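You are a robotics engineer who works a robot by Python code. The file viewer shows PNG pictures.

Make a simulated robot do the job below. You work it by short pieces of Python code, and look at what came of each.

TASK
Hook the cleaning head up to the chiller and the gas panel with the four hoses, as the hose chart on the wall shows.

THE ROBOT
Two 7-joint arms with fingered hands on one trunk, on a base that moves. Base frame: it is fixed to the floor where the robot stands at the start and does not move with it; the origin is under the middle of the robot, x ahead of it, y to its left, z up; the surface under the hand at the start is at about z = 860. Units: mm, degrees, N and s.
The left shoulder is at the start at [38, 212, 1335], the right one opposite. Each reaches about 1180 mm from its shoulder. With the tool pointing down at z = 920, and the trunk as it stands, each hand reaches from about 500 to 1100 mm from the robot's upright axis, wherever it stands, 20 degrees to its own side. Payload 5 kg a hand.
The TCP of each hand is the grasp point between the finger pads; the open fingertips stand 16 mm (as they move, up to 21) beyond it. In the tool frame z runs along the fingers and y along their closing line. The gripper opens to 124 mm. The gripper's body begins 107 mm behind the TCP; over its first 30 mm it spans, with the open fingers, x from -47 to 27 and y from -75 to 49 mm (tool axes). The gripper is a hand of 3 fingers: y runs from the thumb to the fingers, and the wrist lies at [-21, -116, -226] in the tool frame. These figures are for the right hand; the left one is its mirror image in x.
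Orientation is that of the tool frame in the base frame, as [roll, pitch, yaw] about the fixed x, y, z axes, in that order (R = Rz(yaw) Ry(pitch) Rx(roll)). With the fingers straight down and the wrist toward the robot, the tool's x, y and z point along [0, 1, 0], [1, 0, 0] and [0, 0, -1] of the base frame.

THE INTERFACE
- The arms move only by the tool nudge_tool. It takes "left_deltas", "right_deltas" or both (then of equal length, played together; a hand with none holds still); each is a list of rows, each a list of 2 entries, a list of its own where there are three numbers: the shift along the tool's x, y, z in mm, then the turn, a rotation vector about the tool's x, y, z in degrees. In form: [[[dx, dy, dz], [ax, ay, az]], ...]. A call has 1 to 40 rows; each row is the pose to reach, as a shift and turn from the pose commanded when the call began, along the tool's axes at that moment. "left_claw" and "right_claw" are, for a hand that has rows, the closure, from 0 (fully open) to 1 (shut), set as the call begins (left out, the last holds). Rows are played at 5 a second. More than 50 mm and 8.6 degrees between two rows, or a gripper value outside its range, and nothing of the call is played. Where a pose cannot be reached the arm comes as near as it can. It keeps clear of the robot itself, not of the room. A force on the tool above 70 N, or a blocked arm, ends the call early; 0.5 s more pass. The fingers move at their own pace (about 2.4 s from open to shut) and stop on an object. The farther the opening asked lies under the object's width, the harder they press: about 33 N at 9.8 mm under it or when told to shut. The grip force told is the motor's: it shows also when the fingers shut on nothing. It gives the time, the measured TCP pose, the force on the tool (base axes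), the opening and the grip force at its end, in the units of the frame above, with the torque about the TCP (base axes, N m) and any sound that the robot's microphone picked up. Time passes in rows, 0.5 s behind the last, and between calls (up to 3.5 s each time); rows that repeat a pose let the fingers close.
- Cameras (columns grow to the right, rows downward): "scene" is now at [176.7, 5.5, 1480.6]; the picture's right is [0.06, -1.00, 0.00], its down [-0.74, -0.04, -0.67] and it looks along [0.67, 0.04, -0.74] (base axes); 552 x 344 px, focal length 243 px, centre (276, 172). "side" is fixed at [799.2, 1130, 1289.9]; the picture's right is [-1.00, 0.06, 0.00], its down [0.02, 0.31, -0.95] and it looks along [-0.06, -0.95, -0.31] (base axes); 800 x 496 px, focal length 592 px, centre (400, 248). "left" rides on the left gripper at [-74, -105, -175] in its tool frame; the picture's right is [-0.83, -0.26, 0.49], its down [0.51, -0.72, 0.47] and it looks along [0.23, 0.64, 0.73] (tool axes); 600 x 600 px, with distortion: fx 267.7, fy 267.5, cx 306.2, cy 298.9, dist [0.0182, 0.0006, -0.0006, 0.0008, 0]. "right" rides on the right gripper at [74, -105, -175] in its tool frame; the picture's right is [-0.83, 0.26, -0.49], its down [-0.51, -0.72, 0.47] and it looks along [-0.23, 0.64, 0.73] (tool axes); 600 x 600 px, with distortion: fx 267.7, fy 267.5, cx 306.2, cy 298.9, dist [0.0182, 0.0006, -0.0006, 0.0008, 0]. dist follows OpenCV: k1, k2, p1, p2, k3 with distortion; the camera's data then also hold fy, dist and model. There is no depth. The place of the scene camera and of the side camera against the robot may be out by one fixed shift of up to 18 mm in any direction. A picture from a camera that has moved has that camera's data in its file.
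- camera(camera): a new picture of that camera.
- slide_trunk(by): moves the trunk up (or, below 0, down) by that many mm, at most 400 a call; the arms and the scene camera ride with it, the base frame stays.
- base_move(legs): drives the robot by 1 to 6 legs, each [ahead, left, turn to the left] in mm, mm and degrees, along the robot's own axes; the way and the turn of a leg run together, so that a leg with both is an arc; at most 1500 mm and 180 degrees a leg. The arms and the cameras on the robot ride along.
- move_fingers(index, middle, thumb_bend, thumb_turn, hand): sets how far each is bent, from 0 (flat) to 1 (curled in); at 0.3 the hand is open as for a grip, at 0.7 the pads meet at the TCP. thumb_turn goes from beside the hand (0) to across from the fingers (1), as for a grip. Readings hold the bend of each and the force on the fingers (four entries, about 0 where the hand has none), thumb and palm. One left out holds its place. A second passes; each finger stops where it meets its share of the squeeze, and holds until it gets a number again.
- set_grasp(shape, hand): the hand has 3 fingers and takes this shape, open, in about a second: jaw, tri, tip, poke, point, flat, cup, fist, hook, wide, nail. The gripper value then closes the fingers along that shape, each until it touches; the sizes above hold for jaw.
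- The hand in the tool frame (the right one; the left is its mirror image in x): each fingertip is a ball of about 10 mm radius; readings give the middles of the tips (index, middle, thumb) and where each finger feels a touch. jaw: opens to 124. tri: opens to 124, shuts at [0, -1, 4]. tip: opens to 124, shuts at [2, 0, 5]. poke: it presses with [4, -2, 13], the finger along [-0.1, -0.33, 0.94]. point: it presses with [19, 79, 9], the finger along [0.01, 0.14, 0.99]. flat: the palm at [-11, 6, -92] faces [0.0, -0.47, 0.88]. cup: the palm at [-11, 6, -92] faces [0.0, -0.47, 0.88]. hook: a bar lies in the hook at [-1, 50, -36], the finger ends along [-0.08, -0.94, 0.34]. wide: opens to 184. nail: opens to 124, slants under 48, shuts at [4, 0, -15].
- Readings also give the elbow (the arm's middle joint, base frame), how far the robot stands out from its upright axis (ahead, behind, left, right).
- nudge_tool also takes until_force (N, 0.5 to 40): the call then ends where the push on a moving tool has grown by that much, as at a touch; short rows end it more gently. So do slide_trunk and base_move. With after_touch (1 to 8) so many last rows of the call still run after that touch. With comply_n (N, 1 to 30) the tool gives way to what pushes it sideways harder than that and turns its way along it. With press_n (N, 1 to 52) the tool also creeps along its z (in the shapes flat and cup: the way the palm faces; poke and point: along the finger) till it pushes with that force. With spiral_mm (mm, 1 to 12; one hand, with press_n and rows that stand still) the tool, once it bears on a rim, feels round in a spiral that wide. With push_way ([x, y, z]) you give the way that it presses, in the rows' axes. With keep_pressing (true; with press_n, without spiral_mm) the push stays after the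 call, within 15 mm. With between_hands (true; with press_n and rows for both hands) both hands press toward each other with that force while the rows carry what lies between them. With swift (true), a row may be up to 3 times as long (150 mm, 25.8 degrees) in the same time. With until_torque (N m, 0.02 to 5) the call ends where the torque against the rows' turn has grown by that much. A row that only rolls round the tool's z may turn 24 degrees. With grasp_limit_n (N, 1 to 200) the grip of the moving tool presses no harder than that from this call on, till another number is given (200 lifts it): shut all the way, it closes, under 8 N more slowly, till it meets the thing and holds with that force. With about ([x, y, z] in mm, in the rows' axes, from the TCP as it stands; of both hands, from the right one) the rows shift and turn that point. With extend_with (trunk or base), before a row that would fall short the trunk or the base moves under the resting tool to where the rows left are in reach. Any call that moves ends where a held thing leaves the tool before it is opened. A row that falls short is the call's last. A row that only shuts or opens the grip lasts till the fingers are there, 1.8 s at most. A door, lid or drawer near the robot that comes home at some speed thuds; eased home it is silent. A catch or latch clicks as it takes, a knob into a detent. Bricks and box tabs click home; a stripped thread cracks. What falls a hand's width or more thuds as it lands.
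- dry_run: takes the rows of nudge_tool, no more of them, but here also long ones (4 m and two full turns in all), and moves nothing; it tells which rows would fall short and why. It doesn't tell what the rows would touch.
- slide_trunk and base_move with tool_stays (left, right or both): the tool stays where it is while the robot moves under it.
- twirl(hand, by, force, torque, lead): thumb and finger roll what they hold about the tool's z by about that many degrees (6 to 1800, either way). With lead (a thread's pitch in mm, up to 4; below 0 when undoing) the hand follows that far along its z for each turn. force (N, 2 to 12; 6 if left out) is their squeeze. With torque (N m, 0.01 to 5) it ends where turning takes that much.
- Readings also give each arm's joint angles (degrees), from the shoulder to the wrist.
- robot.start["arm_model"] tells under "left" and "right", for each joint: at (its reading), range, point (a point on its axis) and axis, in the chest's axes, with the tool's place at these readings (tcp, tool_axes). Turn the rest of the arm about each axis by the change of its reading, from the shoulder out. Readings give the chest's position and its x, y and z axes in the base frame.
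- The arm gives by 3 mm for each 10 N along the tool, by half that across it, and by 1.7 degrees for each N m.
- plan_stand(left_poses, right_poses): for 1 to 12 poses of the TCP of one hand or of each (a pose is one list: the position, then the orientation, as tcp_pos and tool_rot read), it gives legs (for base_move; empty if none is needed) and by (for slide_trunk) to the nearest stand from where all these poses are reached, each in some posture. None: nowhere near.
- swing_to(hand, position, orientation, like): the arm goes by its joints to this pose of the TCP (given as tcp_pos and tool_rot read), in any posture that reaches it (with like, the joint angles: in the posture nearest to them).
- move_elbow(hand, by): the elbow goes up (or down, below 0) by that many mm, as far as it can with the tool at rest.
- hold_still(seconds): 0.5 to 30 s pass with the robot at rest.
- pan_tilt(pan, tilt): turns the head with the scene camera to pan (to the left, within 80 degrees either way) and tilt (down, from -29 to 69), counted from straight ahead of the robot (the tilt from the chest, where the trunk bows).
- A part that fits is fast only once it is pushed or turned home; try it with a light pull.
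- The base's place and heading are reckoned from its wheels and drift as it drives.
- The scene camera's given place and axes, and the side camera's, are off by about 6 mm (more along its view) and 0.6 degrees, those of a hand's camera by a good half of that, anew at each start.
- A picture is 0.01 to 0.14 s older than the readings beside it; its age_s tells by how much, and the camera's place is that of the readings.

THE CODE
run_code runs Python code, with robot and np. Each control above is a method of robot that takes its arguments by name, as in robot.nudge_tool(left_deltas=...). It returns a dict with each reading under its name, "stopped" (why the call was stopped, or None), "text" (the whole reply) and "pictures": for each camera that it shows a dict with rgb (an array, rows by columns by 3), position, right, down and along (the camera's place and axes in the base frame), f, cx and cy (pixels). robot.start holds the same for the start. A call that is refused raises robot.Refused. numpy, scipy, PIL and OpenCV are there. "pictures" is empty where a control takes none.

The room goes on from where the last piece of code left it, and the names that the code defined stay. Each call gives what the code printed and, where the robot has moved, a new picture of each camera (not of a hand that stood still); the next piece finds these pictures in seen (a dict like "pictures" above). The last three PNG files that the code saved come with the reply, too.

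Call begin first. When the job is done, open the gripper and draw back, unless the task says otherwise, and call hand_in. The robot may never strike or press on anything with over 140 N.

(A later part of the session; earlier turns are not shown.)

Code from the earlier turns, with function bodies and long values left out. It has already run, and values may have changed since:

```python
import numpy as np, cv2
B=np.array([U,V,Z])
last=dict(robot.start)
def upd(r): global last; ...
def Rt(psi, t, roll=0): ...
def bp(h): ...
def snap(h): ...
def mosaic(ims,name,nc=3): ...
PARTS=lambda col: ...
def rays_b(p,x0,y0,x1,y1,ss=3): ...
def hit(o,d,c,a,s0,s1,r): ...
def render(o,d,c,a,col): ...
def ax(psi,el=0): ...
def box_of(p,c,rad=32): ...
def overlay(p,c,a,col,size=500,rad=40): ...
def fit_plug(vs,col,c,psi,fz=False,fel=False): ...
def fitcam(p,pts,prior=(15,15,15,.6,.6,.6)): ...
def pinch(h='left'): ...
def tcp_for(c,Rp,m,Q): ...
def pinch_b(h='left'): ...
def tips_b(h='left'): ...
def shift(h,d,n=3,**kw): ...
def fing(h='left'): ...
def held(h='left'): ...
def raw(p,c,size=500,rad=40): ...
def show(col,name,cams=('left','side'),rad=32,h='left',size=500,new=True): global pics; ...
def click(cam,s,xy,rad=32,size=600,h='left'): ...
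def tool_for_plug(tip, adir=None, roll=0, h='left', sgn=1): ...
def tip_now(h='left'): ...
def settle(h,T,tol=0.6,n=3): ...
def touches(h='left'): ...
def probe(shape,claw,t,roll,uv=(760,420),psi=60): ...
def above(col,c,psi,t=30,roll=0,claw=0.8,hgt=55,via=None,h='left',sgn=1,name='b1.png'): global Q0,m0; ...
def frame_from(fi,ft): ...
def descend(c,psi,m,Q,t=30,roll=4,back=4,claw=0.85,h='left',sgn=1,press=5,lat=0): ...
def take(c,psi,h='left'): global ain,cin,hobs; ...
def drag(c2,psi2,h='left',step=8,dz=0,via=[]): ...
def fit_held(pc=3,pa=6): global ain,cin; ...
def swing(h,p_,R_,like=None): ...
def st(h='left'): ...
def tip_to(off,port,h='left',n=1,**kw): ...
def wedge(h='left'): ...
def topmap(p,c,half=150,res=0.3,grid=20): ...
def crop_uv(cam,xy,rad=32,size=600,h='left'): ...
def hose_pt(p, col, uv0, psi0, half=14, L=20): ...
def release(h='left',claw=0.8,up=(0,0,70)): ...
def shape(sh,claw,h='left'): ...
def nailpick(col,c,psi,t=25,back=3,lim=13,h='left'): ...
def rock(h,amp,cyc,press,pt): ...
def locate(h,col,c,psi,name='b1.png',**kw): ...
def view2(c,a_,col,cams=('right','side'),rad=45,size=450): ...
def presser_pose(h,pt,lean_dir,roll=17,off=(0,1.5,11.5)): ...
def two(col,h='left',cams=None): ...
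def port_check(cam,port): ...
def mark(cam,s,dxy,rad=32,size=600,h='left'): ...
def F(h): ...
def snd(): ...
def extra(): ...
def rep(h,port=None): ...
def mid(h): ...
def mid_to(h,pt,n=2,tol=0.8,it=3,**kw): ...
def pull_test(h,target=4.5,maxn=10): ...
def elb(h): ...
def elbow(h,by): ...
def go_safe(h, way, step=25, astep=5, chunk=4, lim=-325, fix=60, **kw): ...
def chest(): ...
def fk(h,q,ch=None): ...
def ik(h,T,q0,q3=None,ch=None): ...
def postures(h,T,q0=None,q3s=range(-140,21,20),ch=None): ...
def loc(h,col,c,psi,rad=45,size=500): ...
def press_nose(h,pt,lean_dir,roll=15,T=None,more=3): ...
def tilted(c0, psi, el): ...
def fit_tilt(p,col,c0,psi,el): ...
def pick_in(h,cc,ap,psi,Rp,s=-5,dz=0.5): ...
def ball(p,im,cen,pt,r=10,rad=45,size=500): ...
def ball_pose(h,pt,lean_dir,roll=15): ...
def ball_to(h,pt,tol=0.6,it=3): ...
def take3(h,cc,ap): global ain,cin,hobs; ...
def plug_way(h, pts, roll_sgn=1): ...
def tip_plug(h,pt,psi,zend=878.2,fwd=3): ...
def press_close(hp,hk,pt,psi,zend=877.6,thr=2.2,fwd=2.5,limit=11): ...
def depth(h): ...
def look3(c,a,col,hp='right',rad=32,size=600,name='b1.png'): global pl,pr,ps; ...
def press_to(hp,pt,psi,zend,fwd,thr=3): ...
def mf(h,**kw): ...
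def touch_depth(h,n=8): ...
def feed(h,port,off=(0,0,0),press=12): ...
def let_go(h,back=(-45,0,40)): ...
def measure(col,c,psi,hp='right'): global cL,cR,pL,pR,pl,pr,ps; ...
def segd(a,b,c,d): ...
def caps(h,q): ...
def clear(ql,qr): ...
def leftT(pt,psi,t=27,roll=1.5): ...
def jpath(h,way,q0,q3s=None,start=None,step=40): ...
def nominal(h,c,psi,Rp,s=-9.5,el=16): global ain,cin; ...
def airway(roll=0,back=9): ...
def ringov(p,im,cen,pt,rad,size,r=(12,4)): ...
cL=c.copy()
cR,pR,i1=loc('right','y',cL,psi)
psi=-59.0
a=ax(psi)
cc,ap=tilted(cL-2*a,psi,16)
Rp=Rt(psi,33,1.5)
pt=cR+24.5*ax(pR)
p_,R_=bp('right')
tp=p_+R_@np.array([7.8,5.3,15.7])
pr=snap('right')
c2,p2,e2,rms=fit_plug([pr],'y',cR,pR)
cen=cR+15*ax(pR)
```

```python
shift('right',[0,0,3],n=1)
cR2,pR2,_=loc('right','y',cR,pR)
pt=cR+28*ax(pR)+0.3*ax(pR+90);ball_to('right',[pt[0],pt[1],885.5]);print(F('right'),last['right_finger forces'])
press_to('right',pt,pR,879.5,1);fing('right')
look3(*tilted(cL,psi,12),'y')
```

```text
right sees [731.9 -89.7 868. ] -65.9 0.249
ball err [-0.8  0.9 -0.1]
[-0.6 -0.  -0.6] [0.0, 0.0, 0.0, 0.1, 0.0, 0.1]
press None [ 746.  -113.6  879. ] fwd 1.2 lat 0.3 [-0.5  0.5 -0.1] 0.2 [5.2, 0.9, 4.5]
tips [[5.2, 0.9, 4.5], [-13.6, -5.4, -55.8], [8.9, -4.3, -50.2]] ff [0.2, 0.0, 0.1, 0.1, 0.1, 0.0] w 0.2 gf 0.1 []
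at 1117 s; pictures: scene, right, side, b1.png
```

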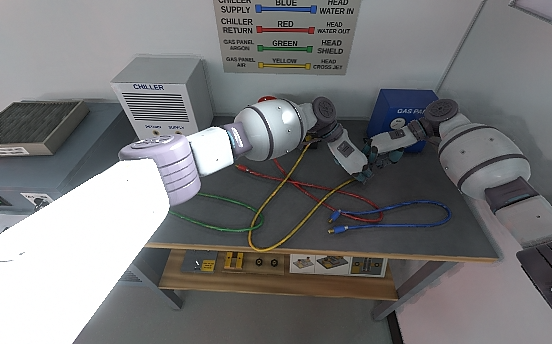

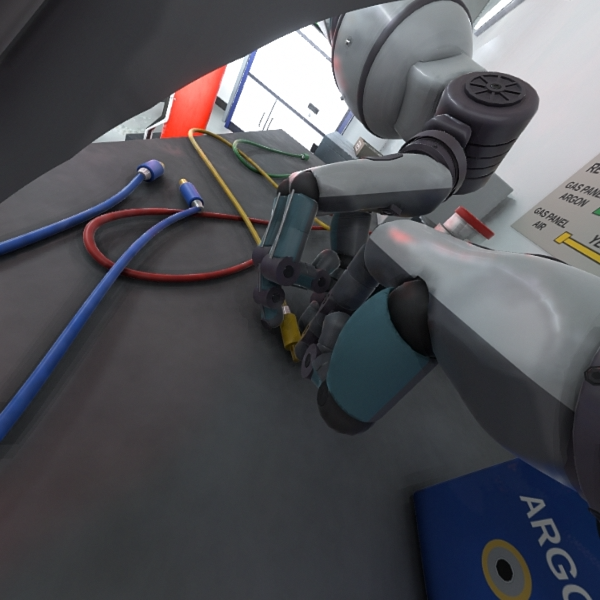

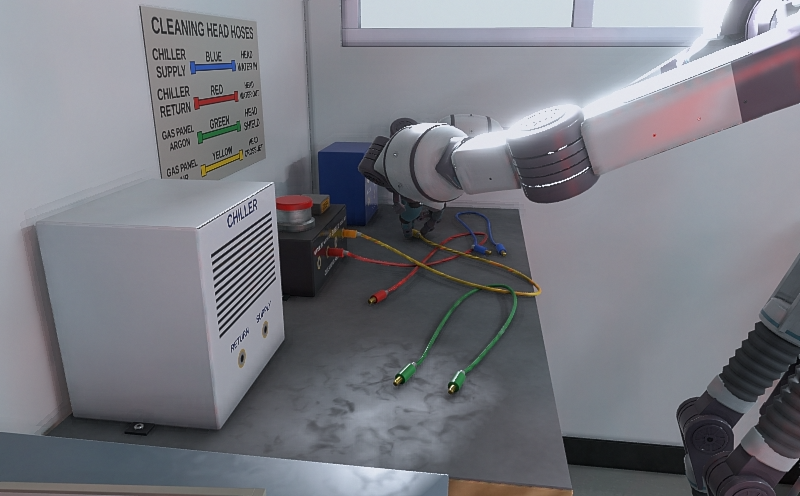

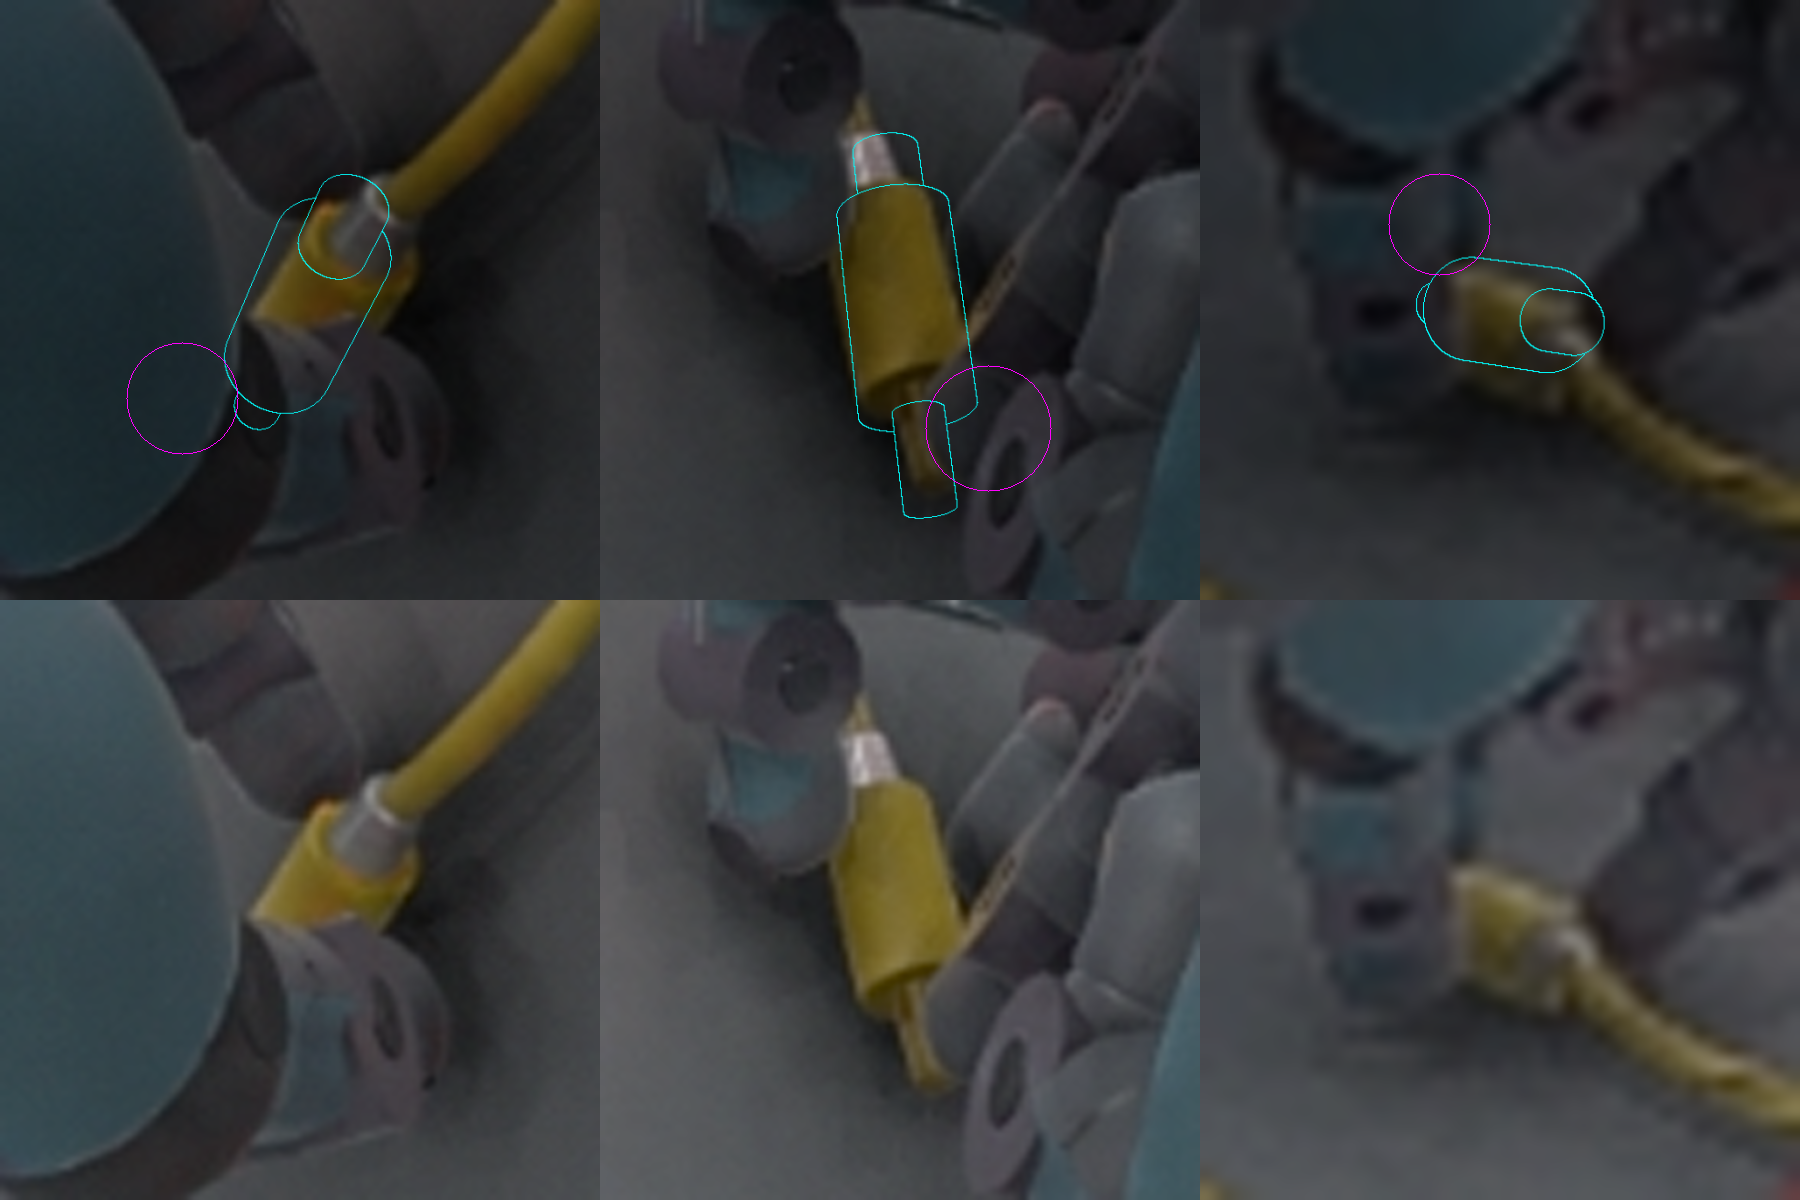

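```python
press_to('right',pt,pR,876.8,0.3);fing('right')
look3(*tilted(cL,psi,13),'y')
```

```text
press stopped in row 3 ( [ 746.  -113.6  878.8] fwd 1.2 lat 0.3 [0.1 0.5 0.5] 1.0 [5.2, 0.9, 4.5]
tips [[5.2, 0.9, 4.5], [-13.6, -5.4, -55.8], [8.9, -4.3, -50.2]] ff [1.0, 0.1, 0.0, 0.0, 0.0, 0.1] w 0.2 gf 0.1 ['right_touch: [[7.9, 5.0, 13.8], -, -]']
at 1118 s; pictures: scene, side, b1.png
```

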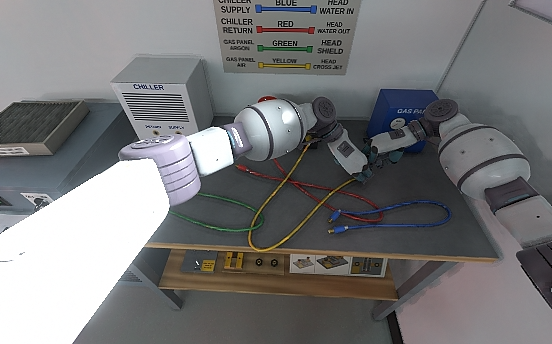

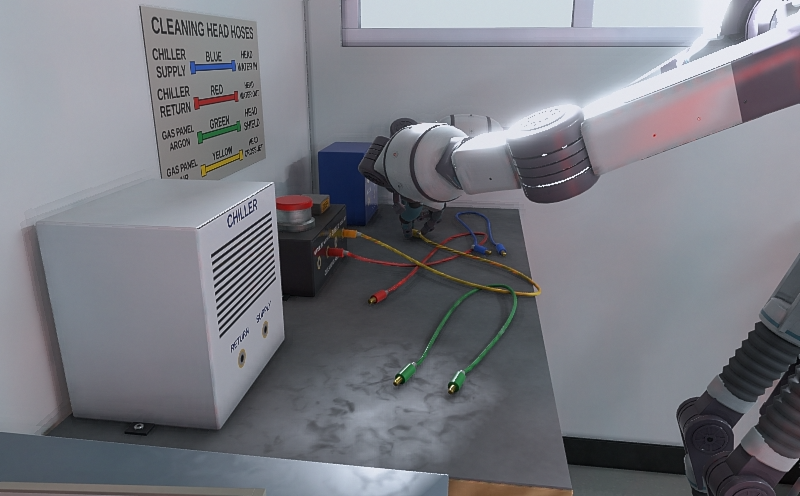

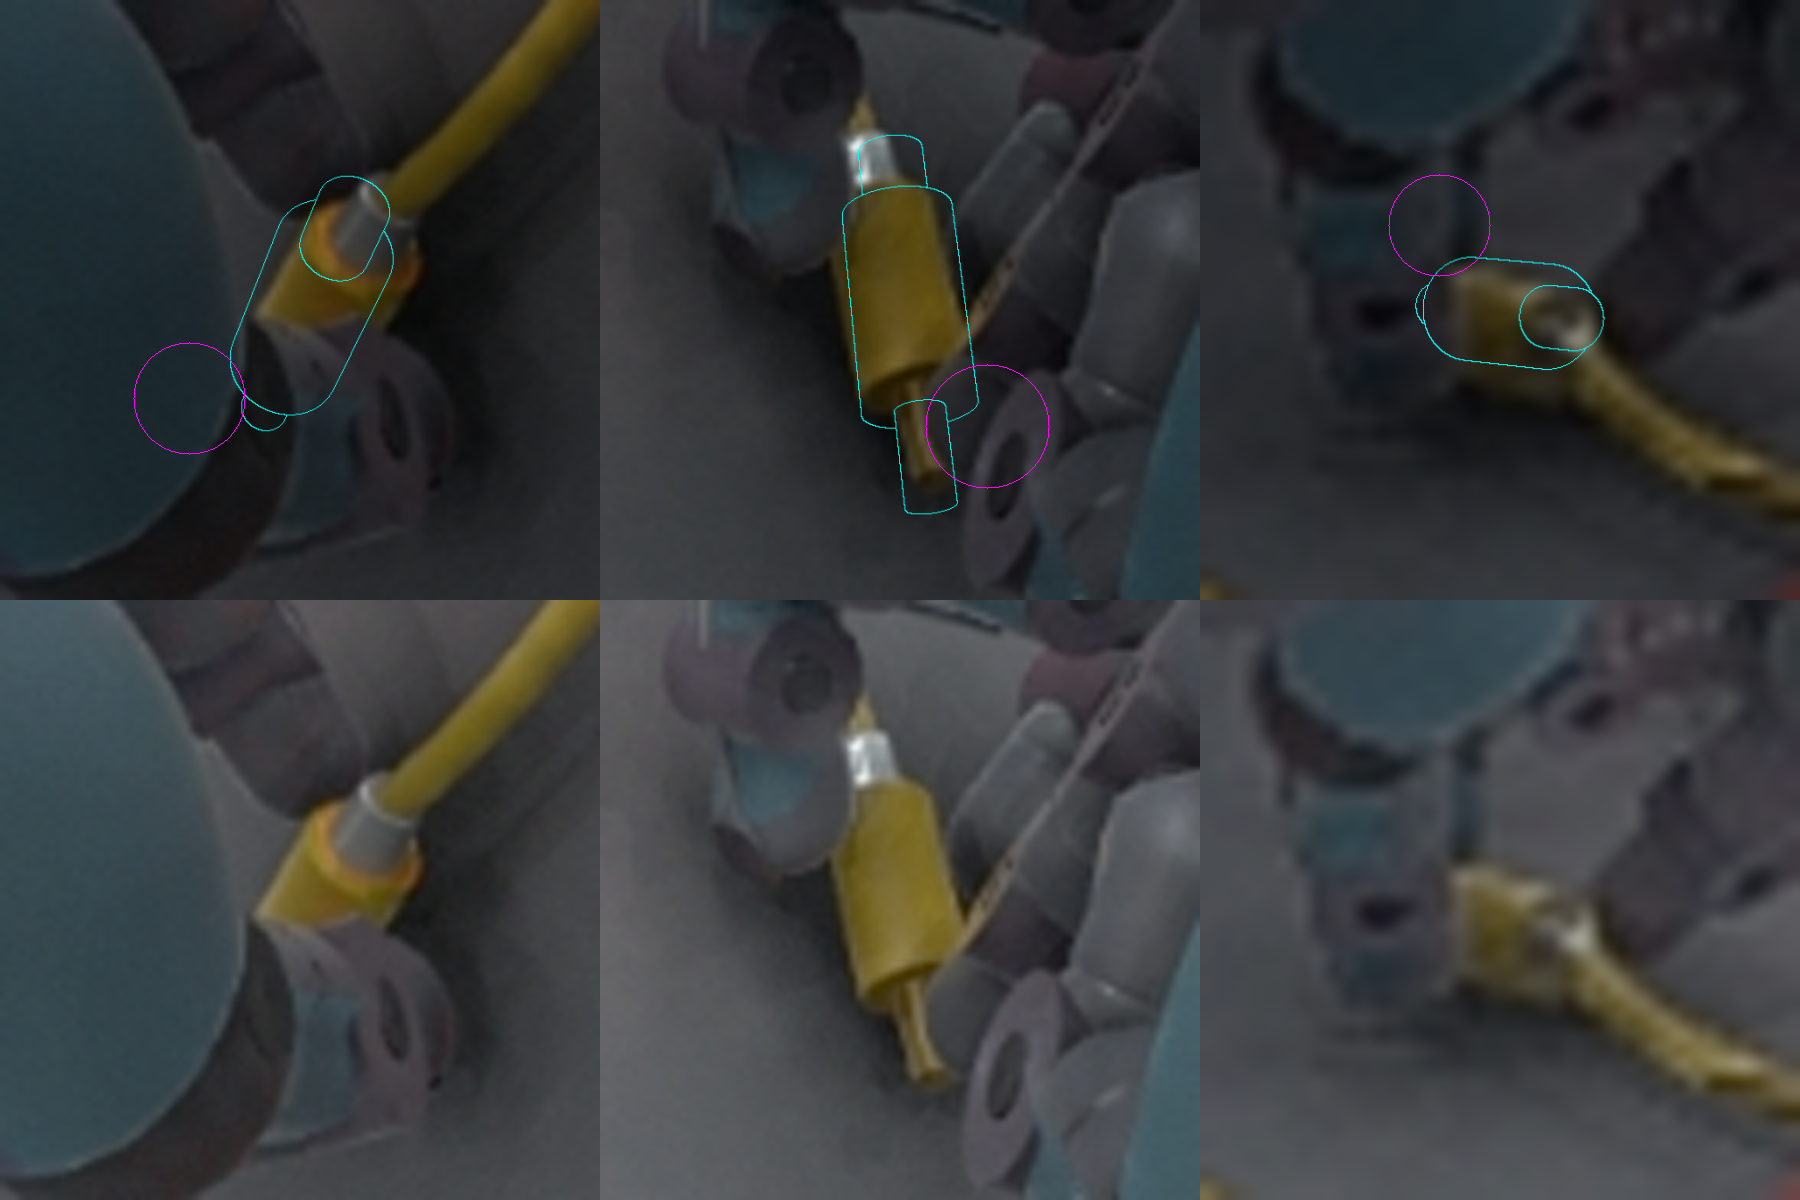

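```python
shift('right',[0,0,-1.8],n=0,step=0.6);fing('right');print(tips_b('right')[0],F('right'),F('left'),last['left_finger forces'])
look3(*tilted(cL,psi,15),'y')
```

```text
tips [[3.7, 3.1, 5.1], [-13.6, -5.4, -55.8], [9.6, -3.7, -50.2]] ff [2.2, 0.0, 0.1, 0.0, 0.0, 0.0] w 0.2 gf 0.0 ['right_touch: [[7.9, 3.7, 12.1], -, -]']
[ 747.9 -110.6  876.4] [ 1.2 -0.2  1.9] [-0.5  0.4 -0.4] [0.3, 0.0, 0.0, 0.1, 0.1, 0.1]
at 1119 s; pictures: scene, side, b1.png
```

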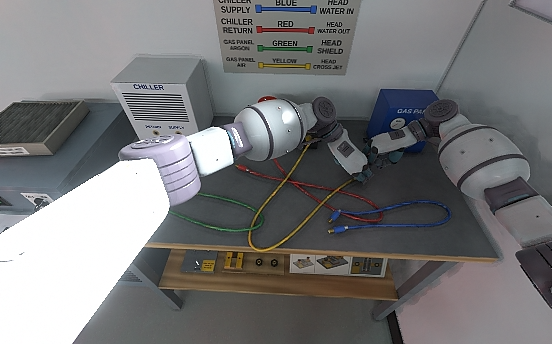

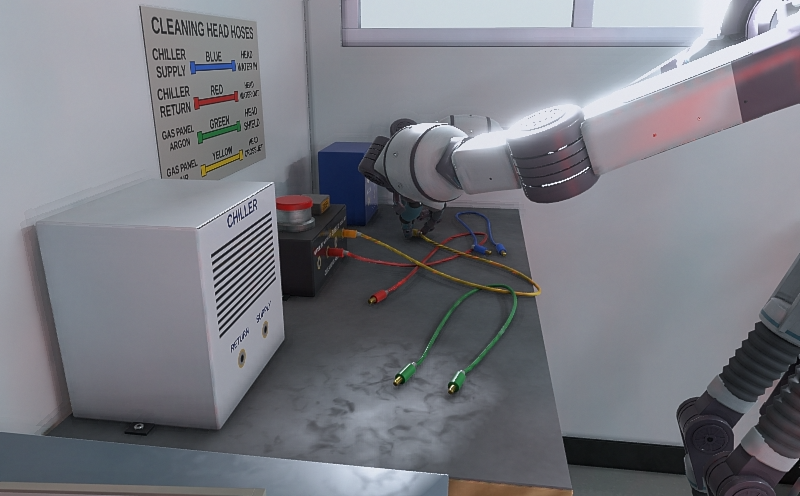

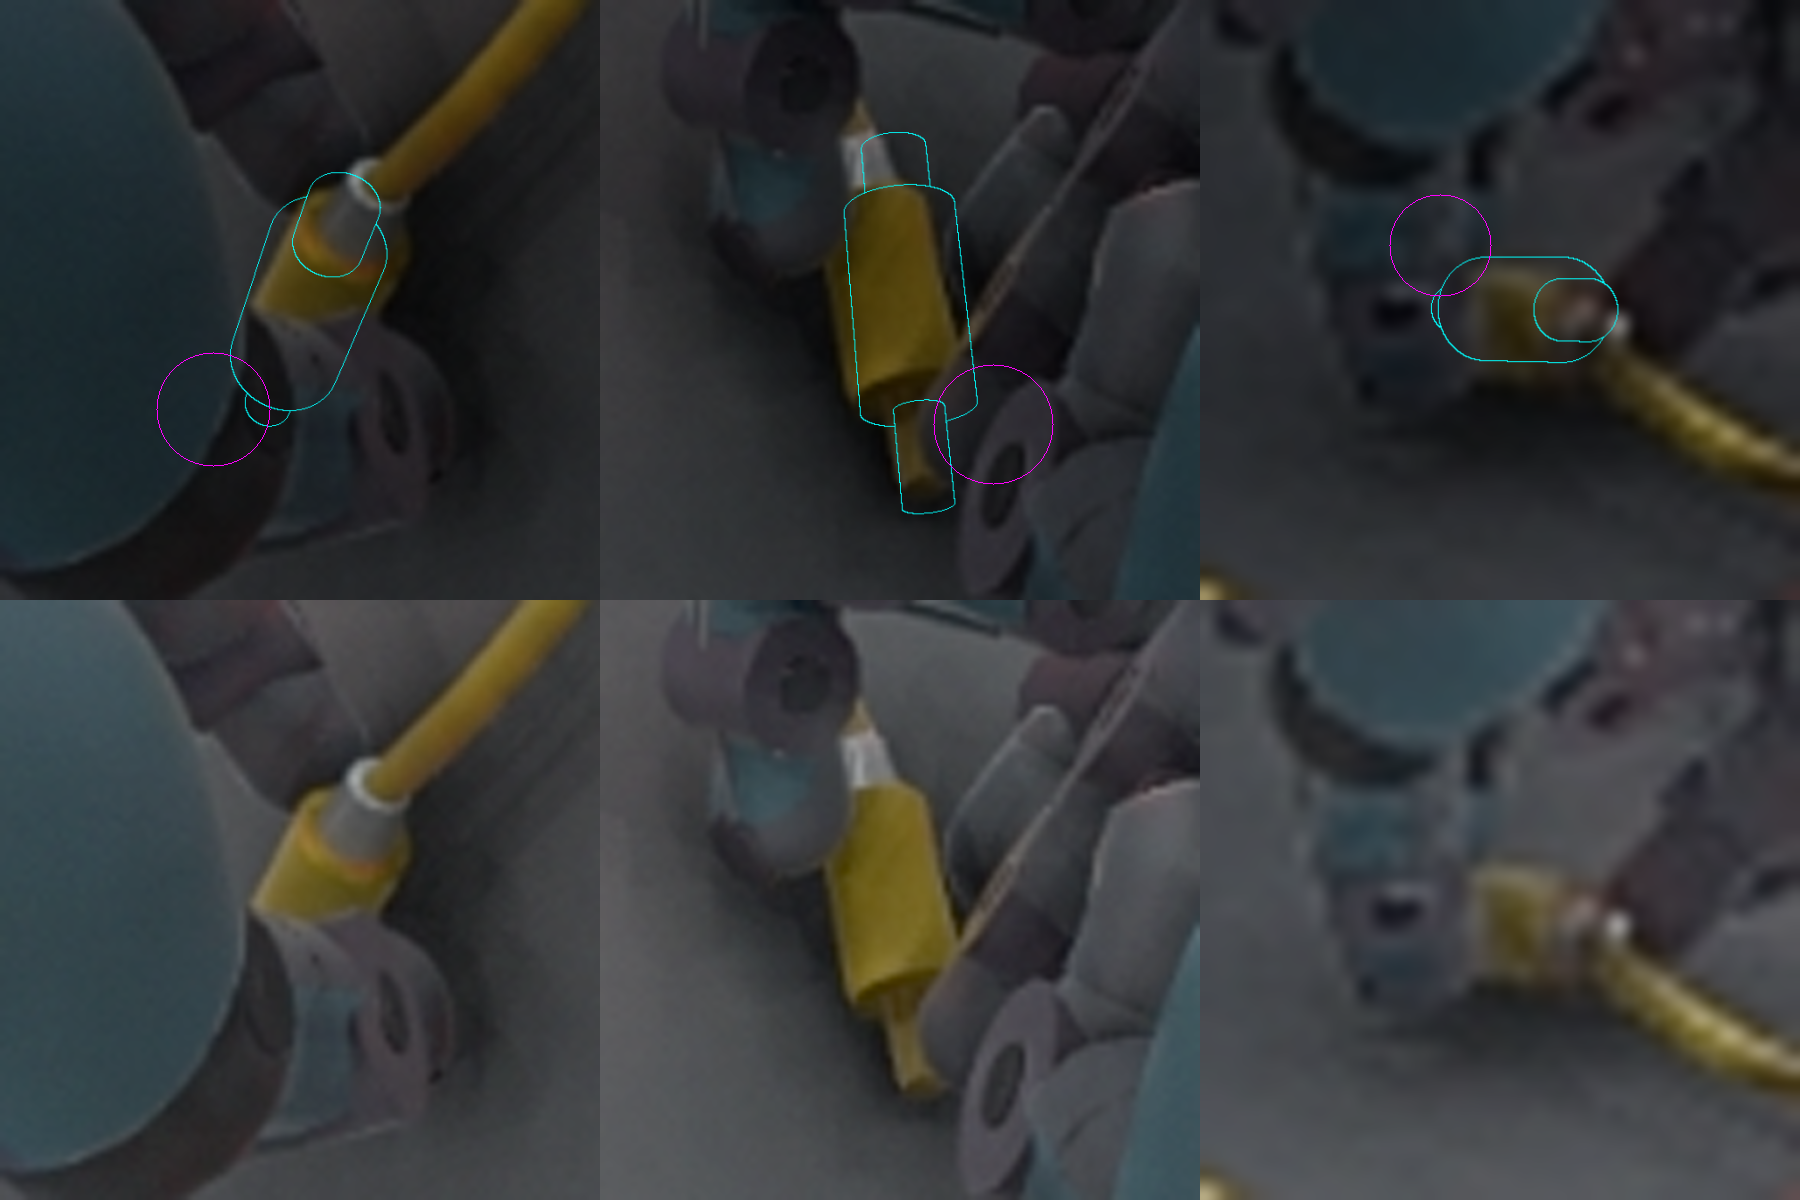

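```python
print(bp('right')[0],bp('left')[0])
shift('left',-0.8*ax(psi+90)+[0,0,-1.6],n=0,step=0.8);print(tips_b('left')[[0,2]],F('left'),last['left_finger forces'])
shift('right',-0.8*ax(psi+90)+[0,0,-1.0],n=0,step=0.5);fing('right');print(bp('right')[0],tips_b('right')[0],F('right'),F('left'),last['left_finger forces'])
look3(*tilted(cL-1.5*a-1.0*ax(psi+90),psi,15),'y')
```

```text
[ 751.9 -114.6  880.5] [726.8 -82.2 879. ]
[[710.7 -93.4 873.4]
 [745.9 -71.6 872.3]] [-0.1  0.6  2.9] [0.2, 0.0, 0.0, 0.0, 3.0, 0.0]
tips [[4.8, 1.4, 3.7], [-13.6, -5.4, -55.8], [9.6, -3.7, -50.2]] ff [2.6, 0.1, 0.0, 0.1, 0.0, 0.0] w 0.2 gf 0.0 ['right_touch: [[6.7, 2.4, 11.1], -, -]']
[ 749.2 -115.5  879.3] [ 744.2 -113.5  876.1] [ 0.5 -0.   3.5] [-0.6  1.5  4.2] [0.2, 0.0, 0.1, 0.0, 3.6, 0.0]
at 1121 s; pictures: scene, side, b1.png
```

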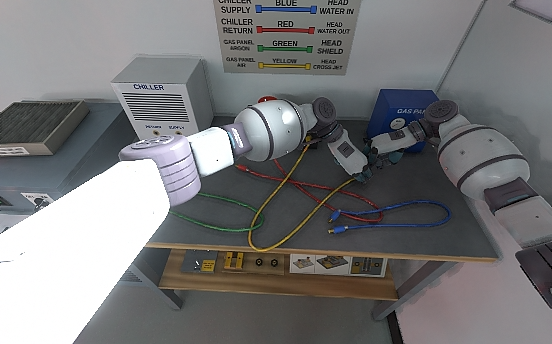

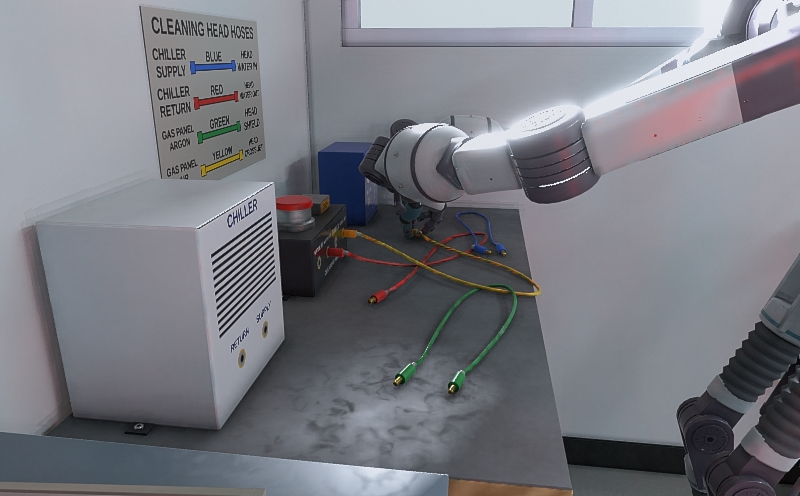

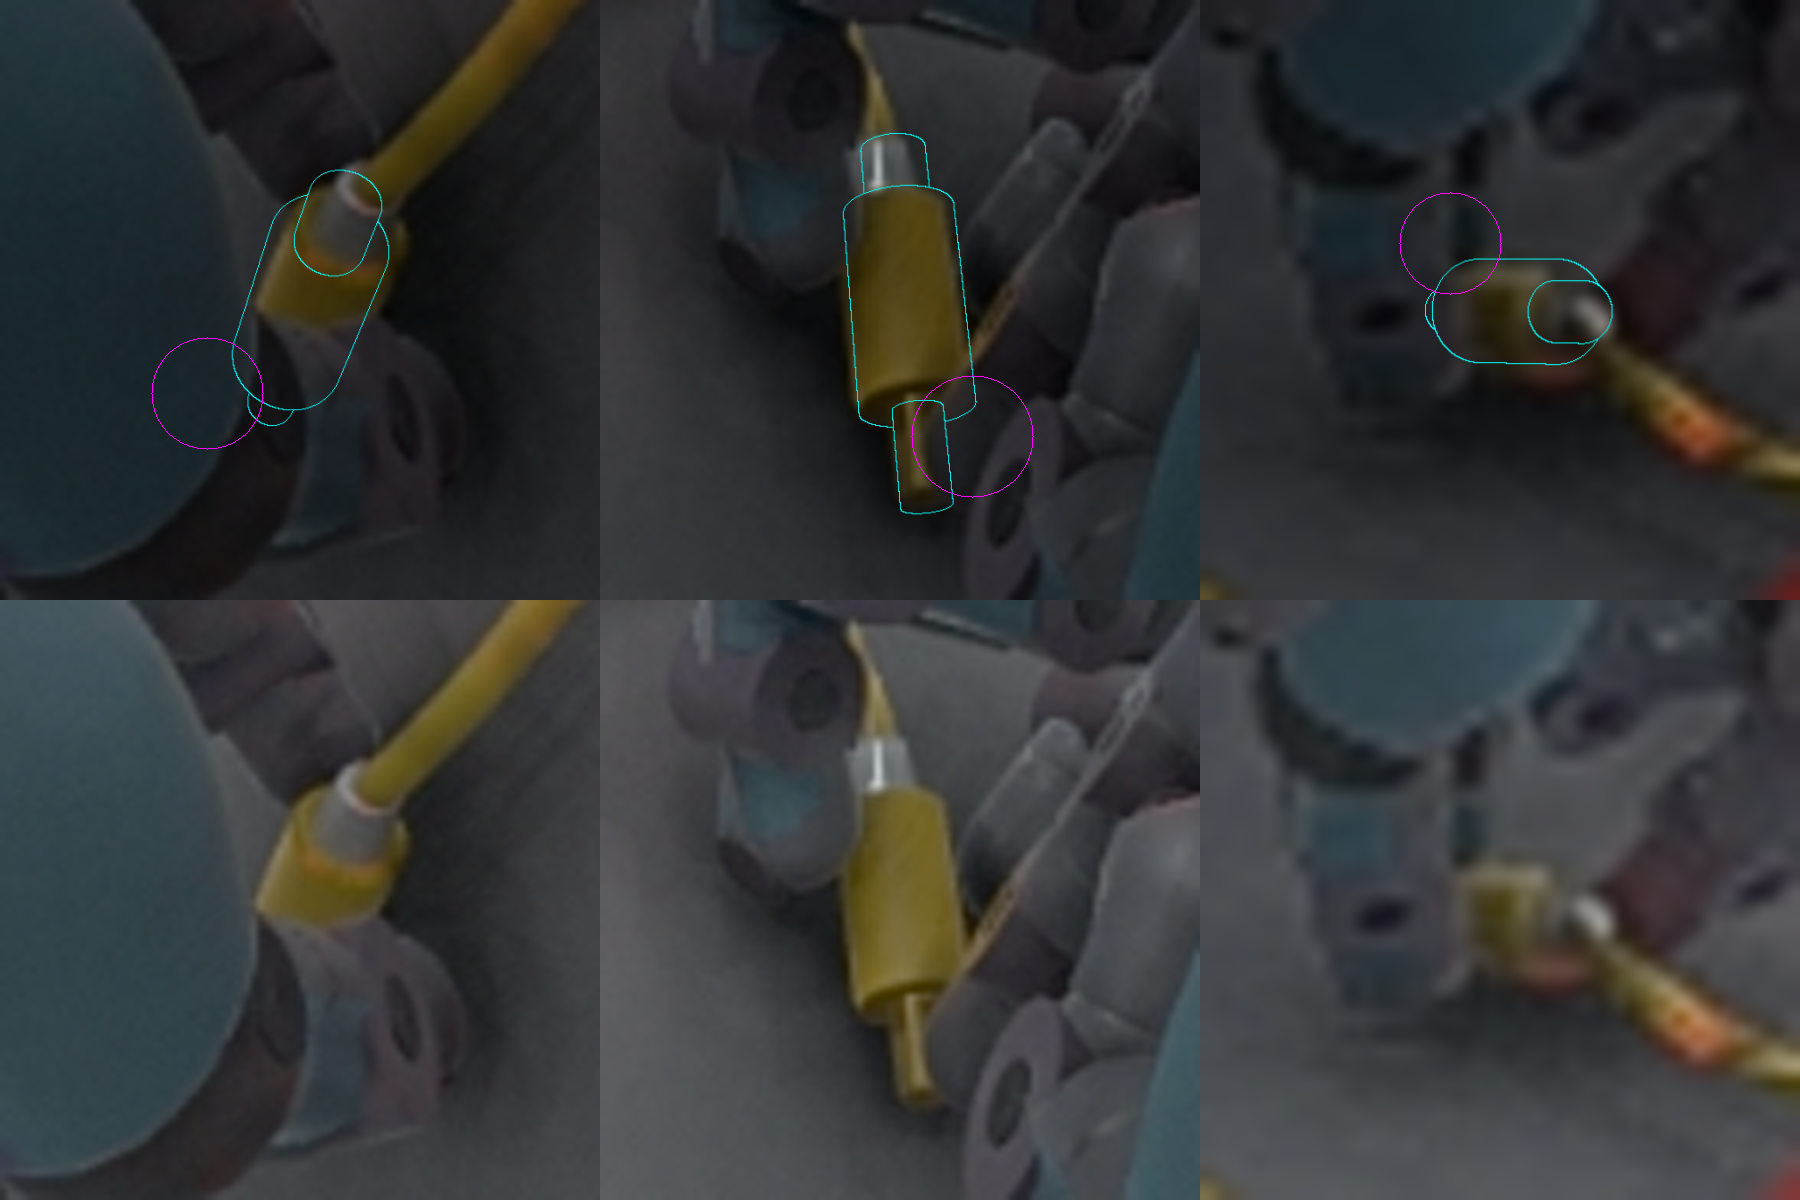

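```python
shift('right',[0,0,-0.7],n=0,step=0.7);fing('right');print(bp('right')[0],F('right'))
cc,ap=tilted(cL-1.5*a-1.0*ax(psi+90),psi-1.5,15)
look3(cc,ap,'y',name='b2.png')
shift('left',[0,0,0.5],claw=1.0,grasp_limit_n=14,n=2)
fing('left');fing('right');print(F('left'),F('right'));print(tips_b('left')[[0,2]],tips_b('right')[0],last['clock'])
take3('left',cc,ap);depth('left')
look3(cc,ap,'y')
```

```text
tips [[4.6, 1.5, 4.2], [-13.6, -5.4, -55.8], [9.6, -3.7, -50.2]] ff [3.9, 0.0, 0.0, 0.0, 0.0, 0.0] w 0.2 gf 0.0 ['right_touch: [[8.3, 1.8, 9.9], -, -]']
[ 751.1 -115.8  878.1] [1.4 0.5 3.2]
tips [[-1.9, 18.7, 4.6], [12.9, -3.3, -62.6], [1.2, -13.3, 4.0]] ff [6.8, 0.0, 0.0, 0.0, 7.9, 0.1] w 11.6 gf 6.2 ['left_touch: [[-1.7, 10.3, 6.0], -, [0.3, -6.3, 4.9]]']
tips [[4.6, 1.5, 4.2], [-13.6, -5.4, -55.8], [9.6, -3.7, -50.2]] ff [1.3, 0.0, 0.0, 0.1, 0.1, 0.0] w 0.2 gf 0.1 ['right_touch: [[7.9, -0.2, 11.3], -, -]']
[-0.5 -0.3  1. ] [0.5 0.2 1. ]
[[710.7 -92.3 873. ]
 [739.  -76.9 873. ]] [ 746.3 -113.6  873.9] 1123.1
cin [ 7.7  1.9 11.1] [0.667, 0.033, 0.745]
pinch at s=-10.5, axis outward of tip centres by -1.4
at 1123 s; pictures: scene, left, side, b2.png, b1.png
```

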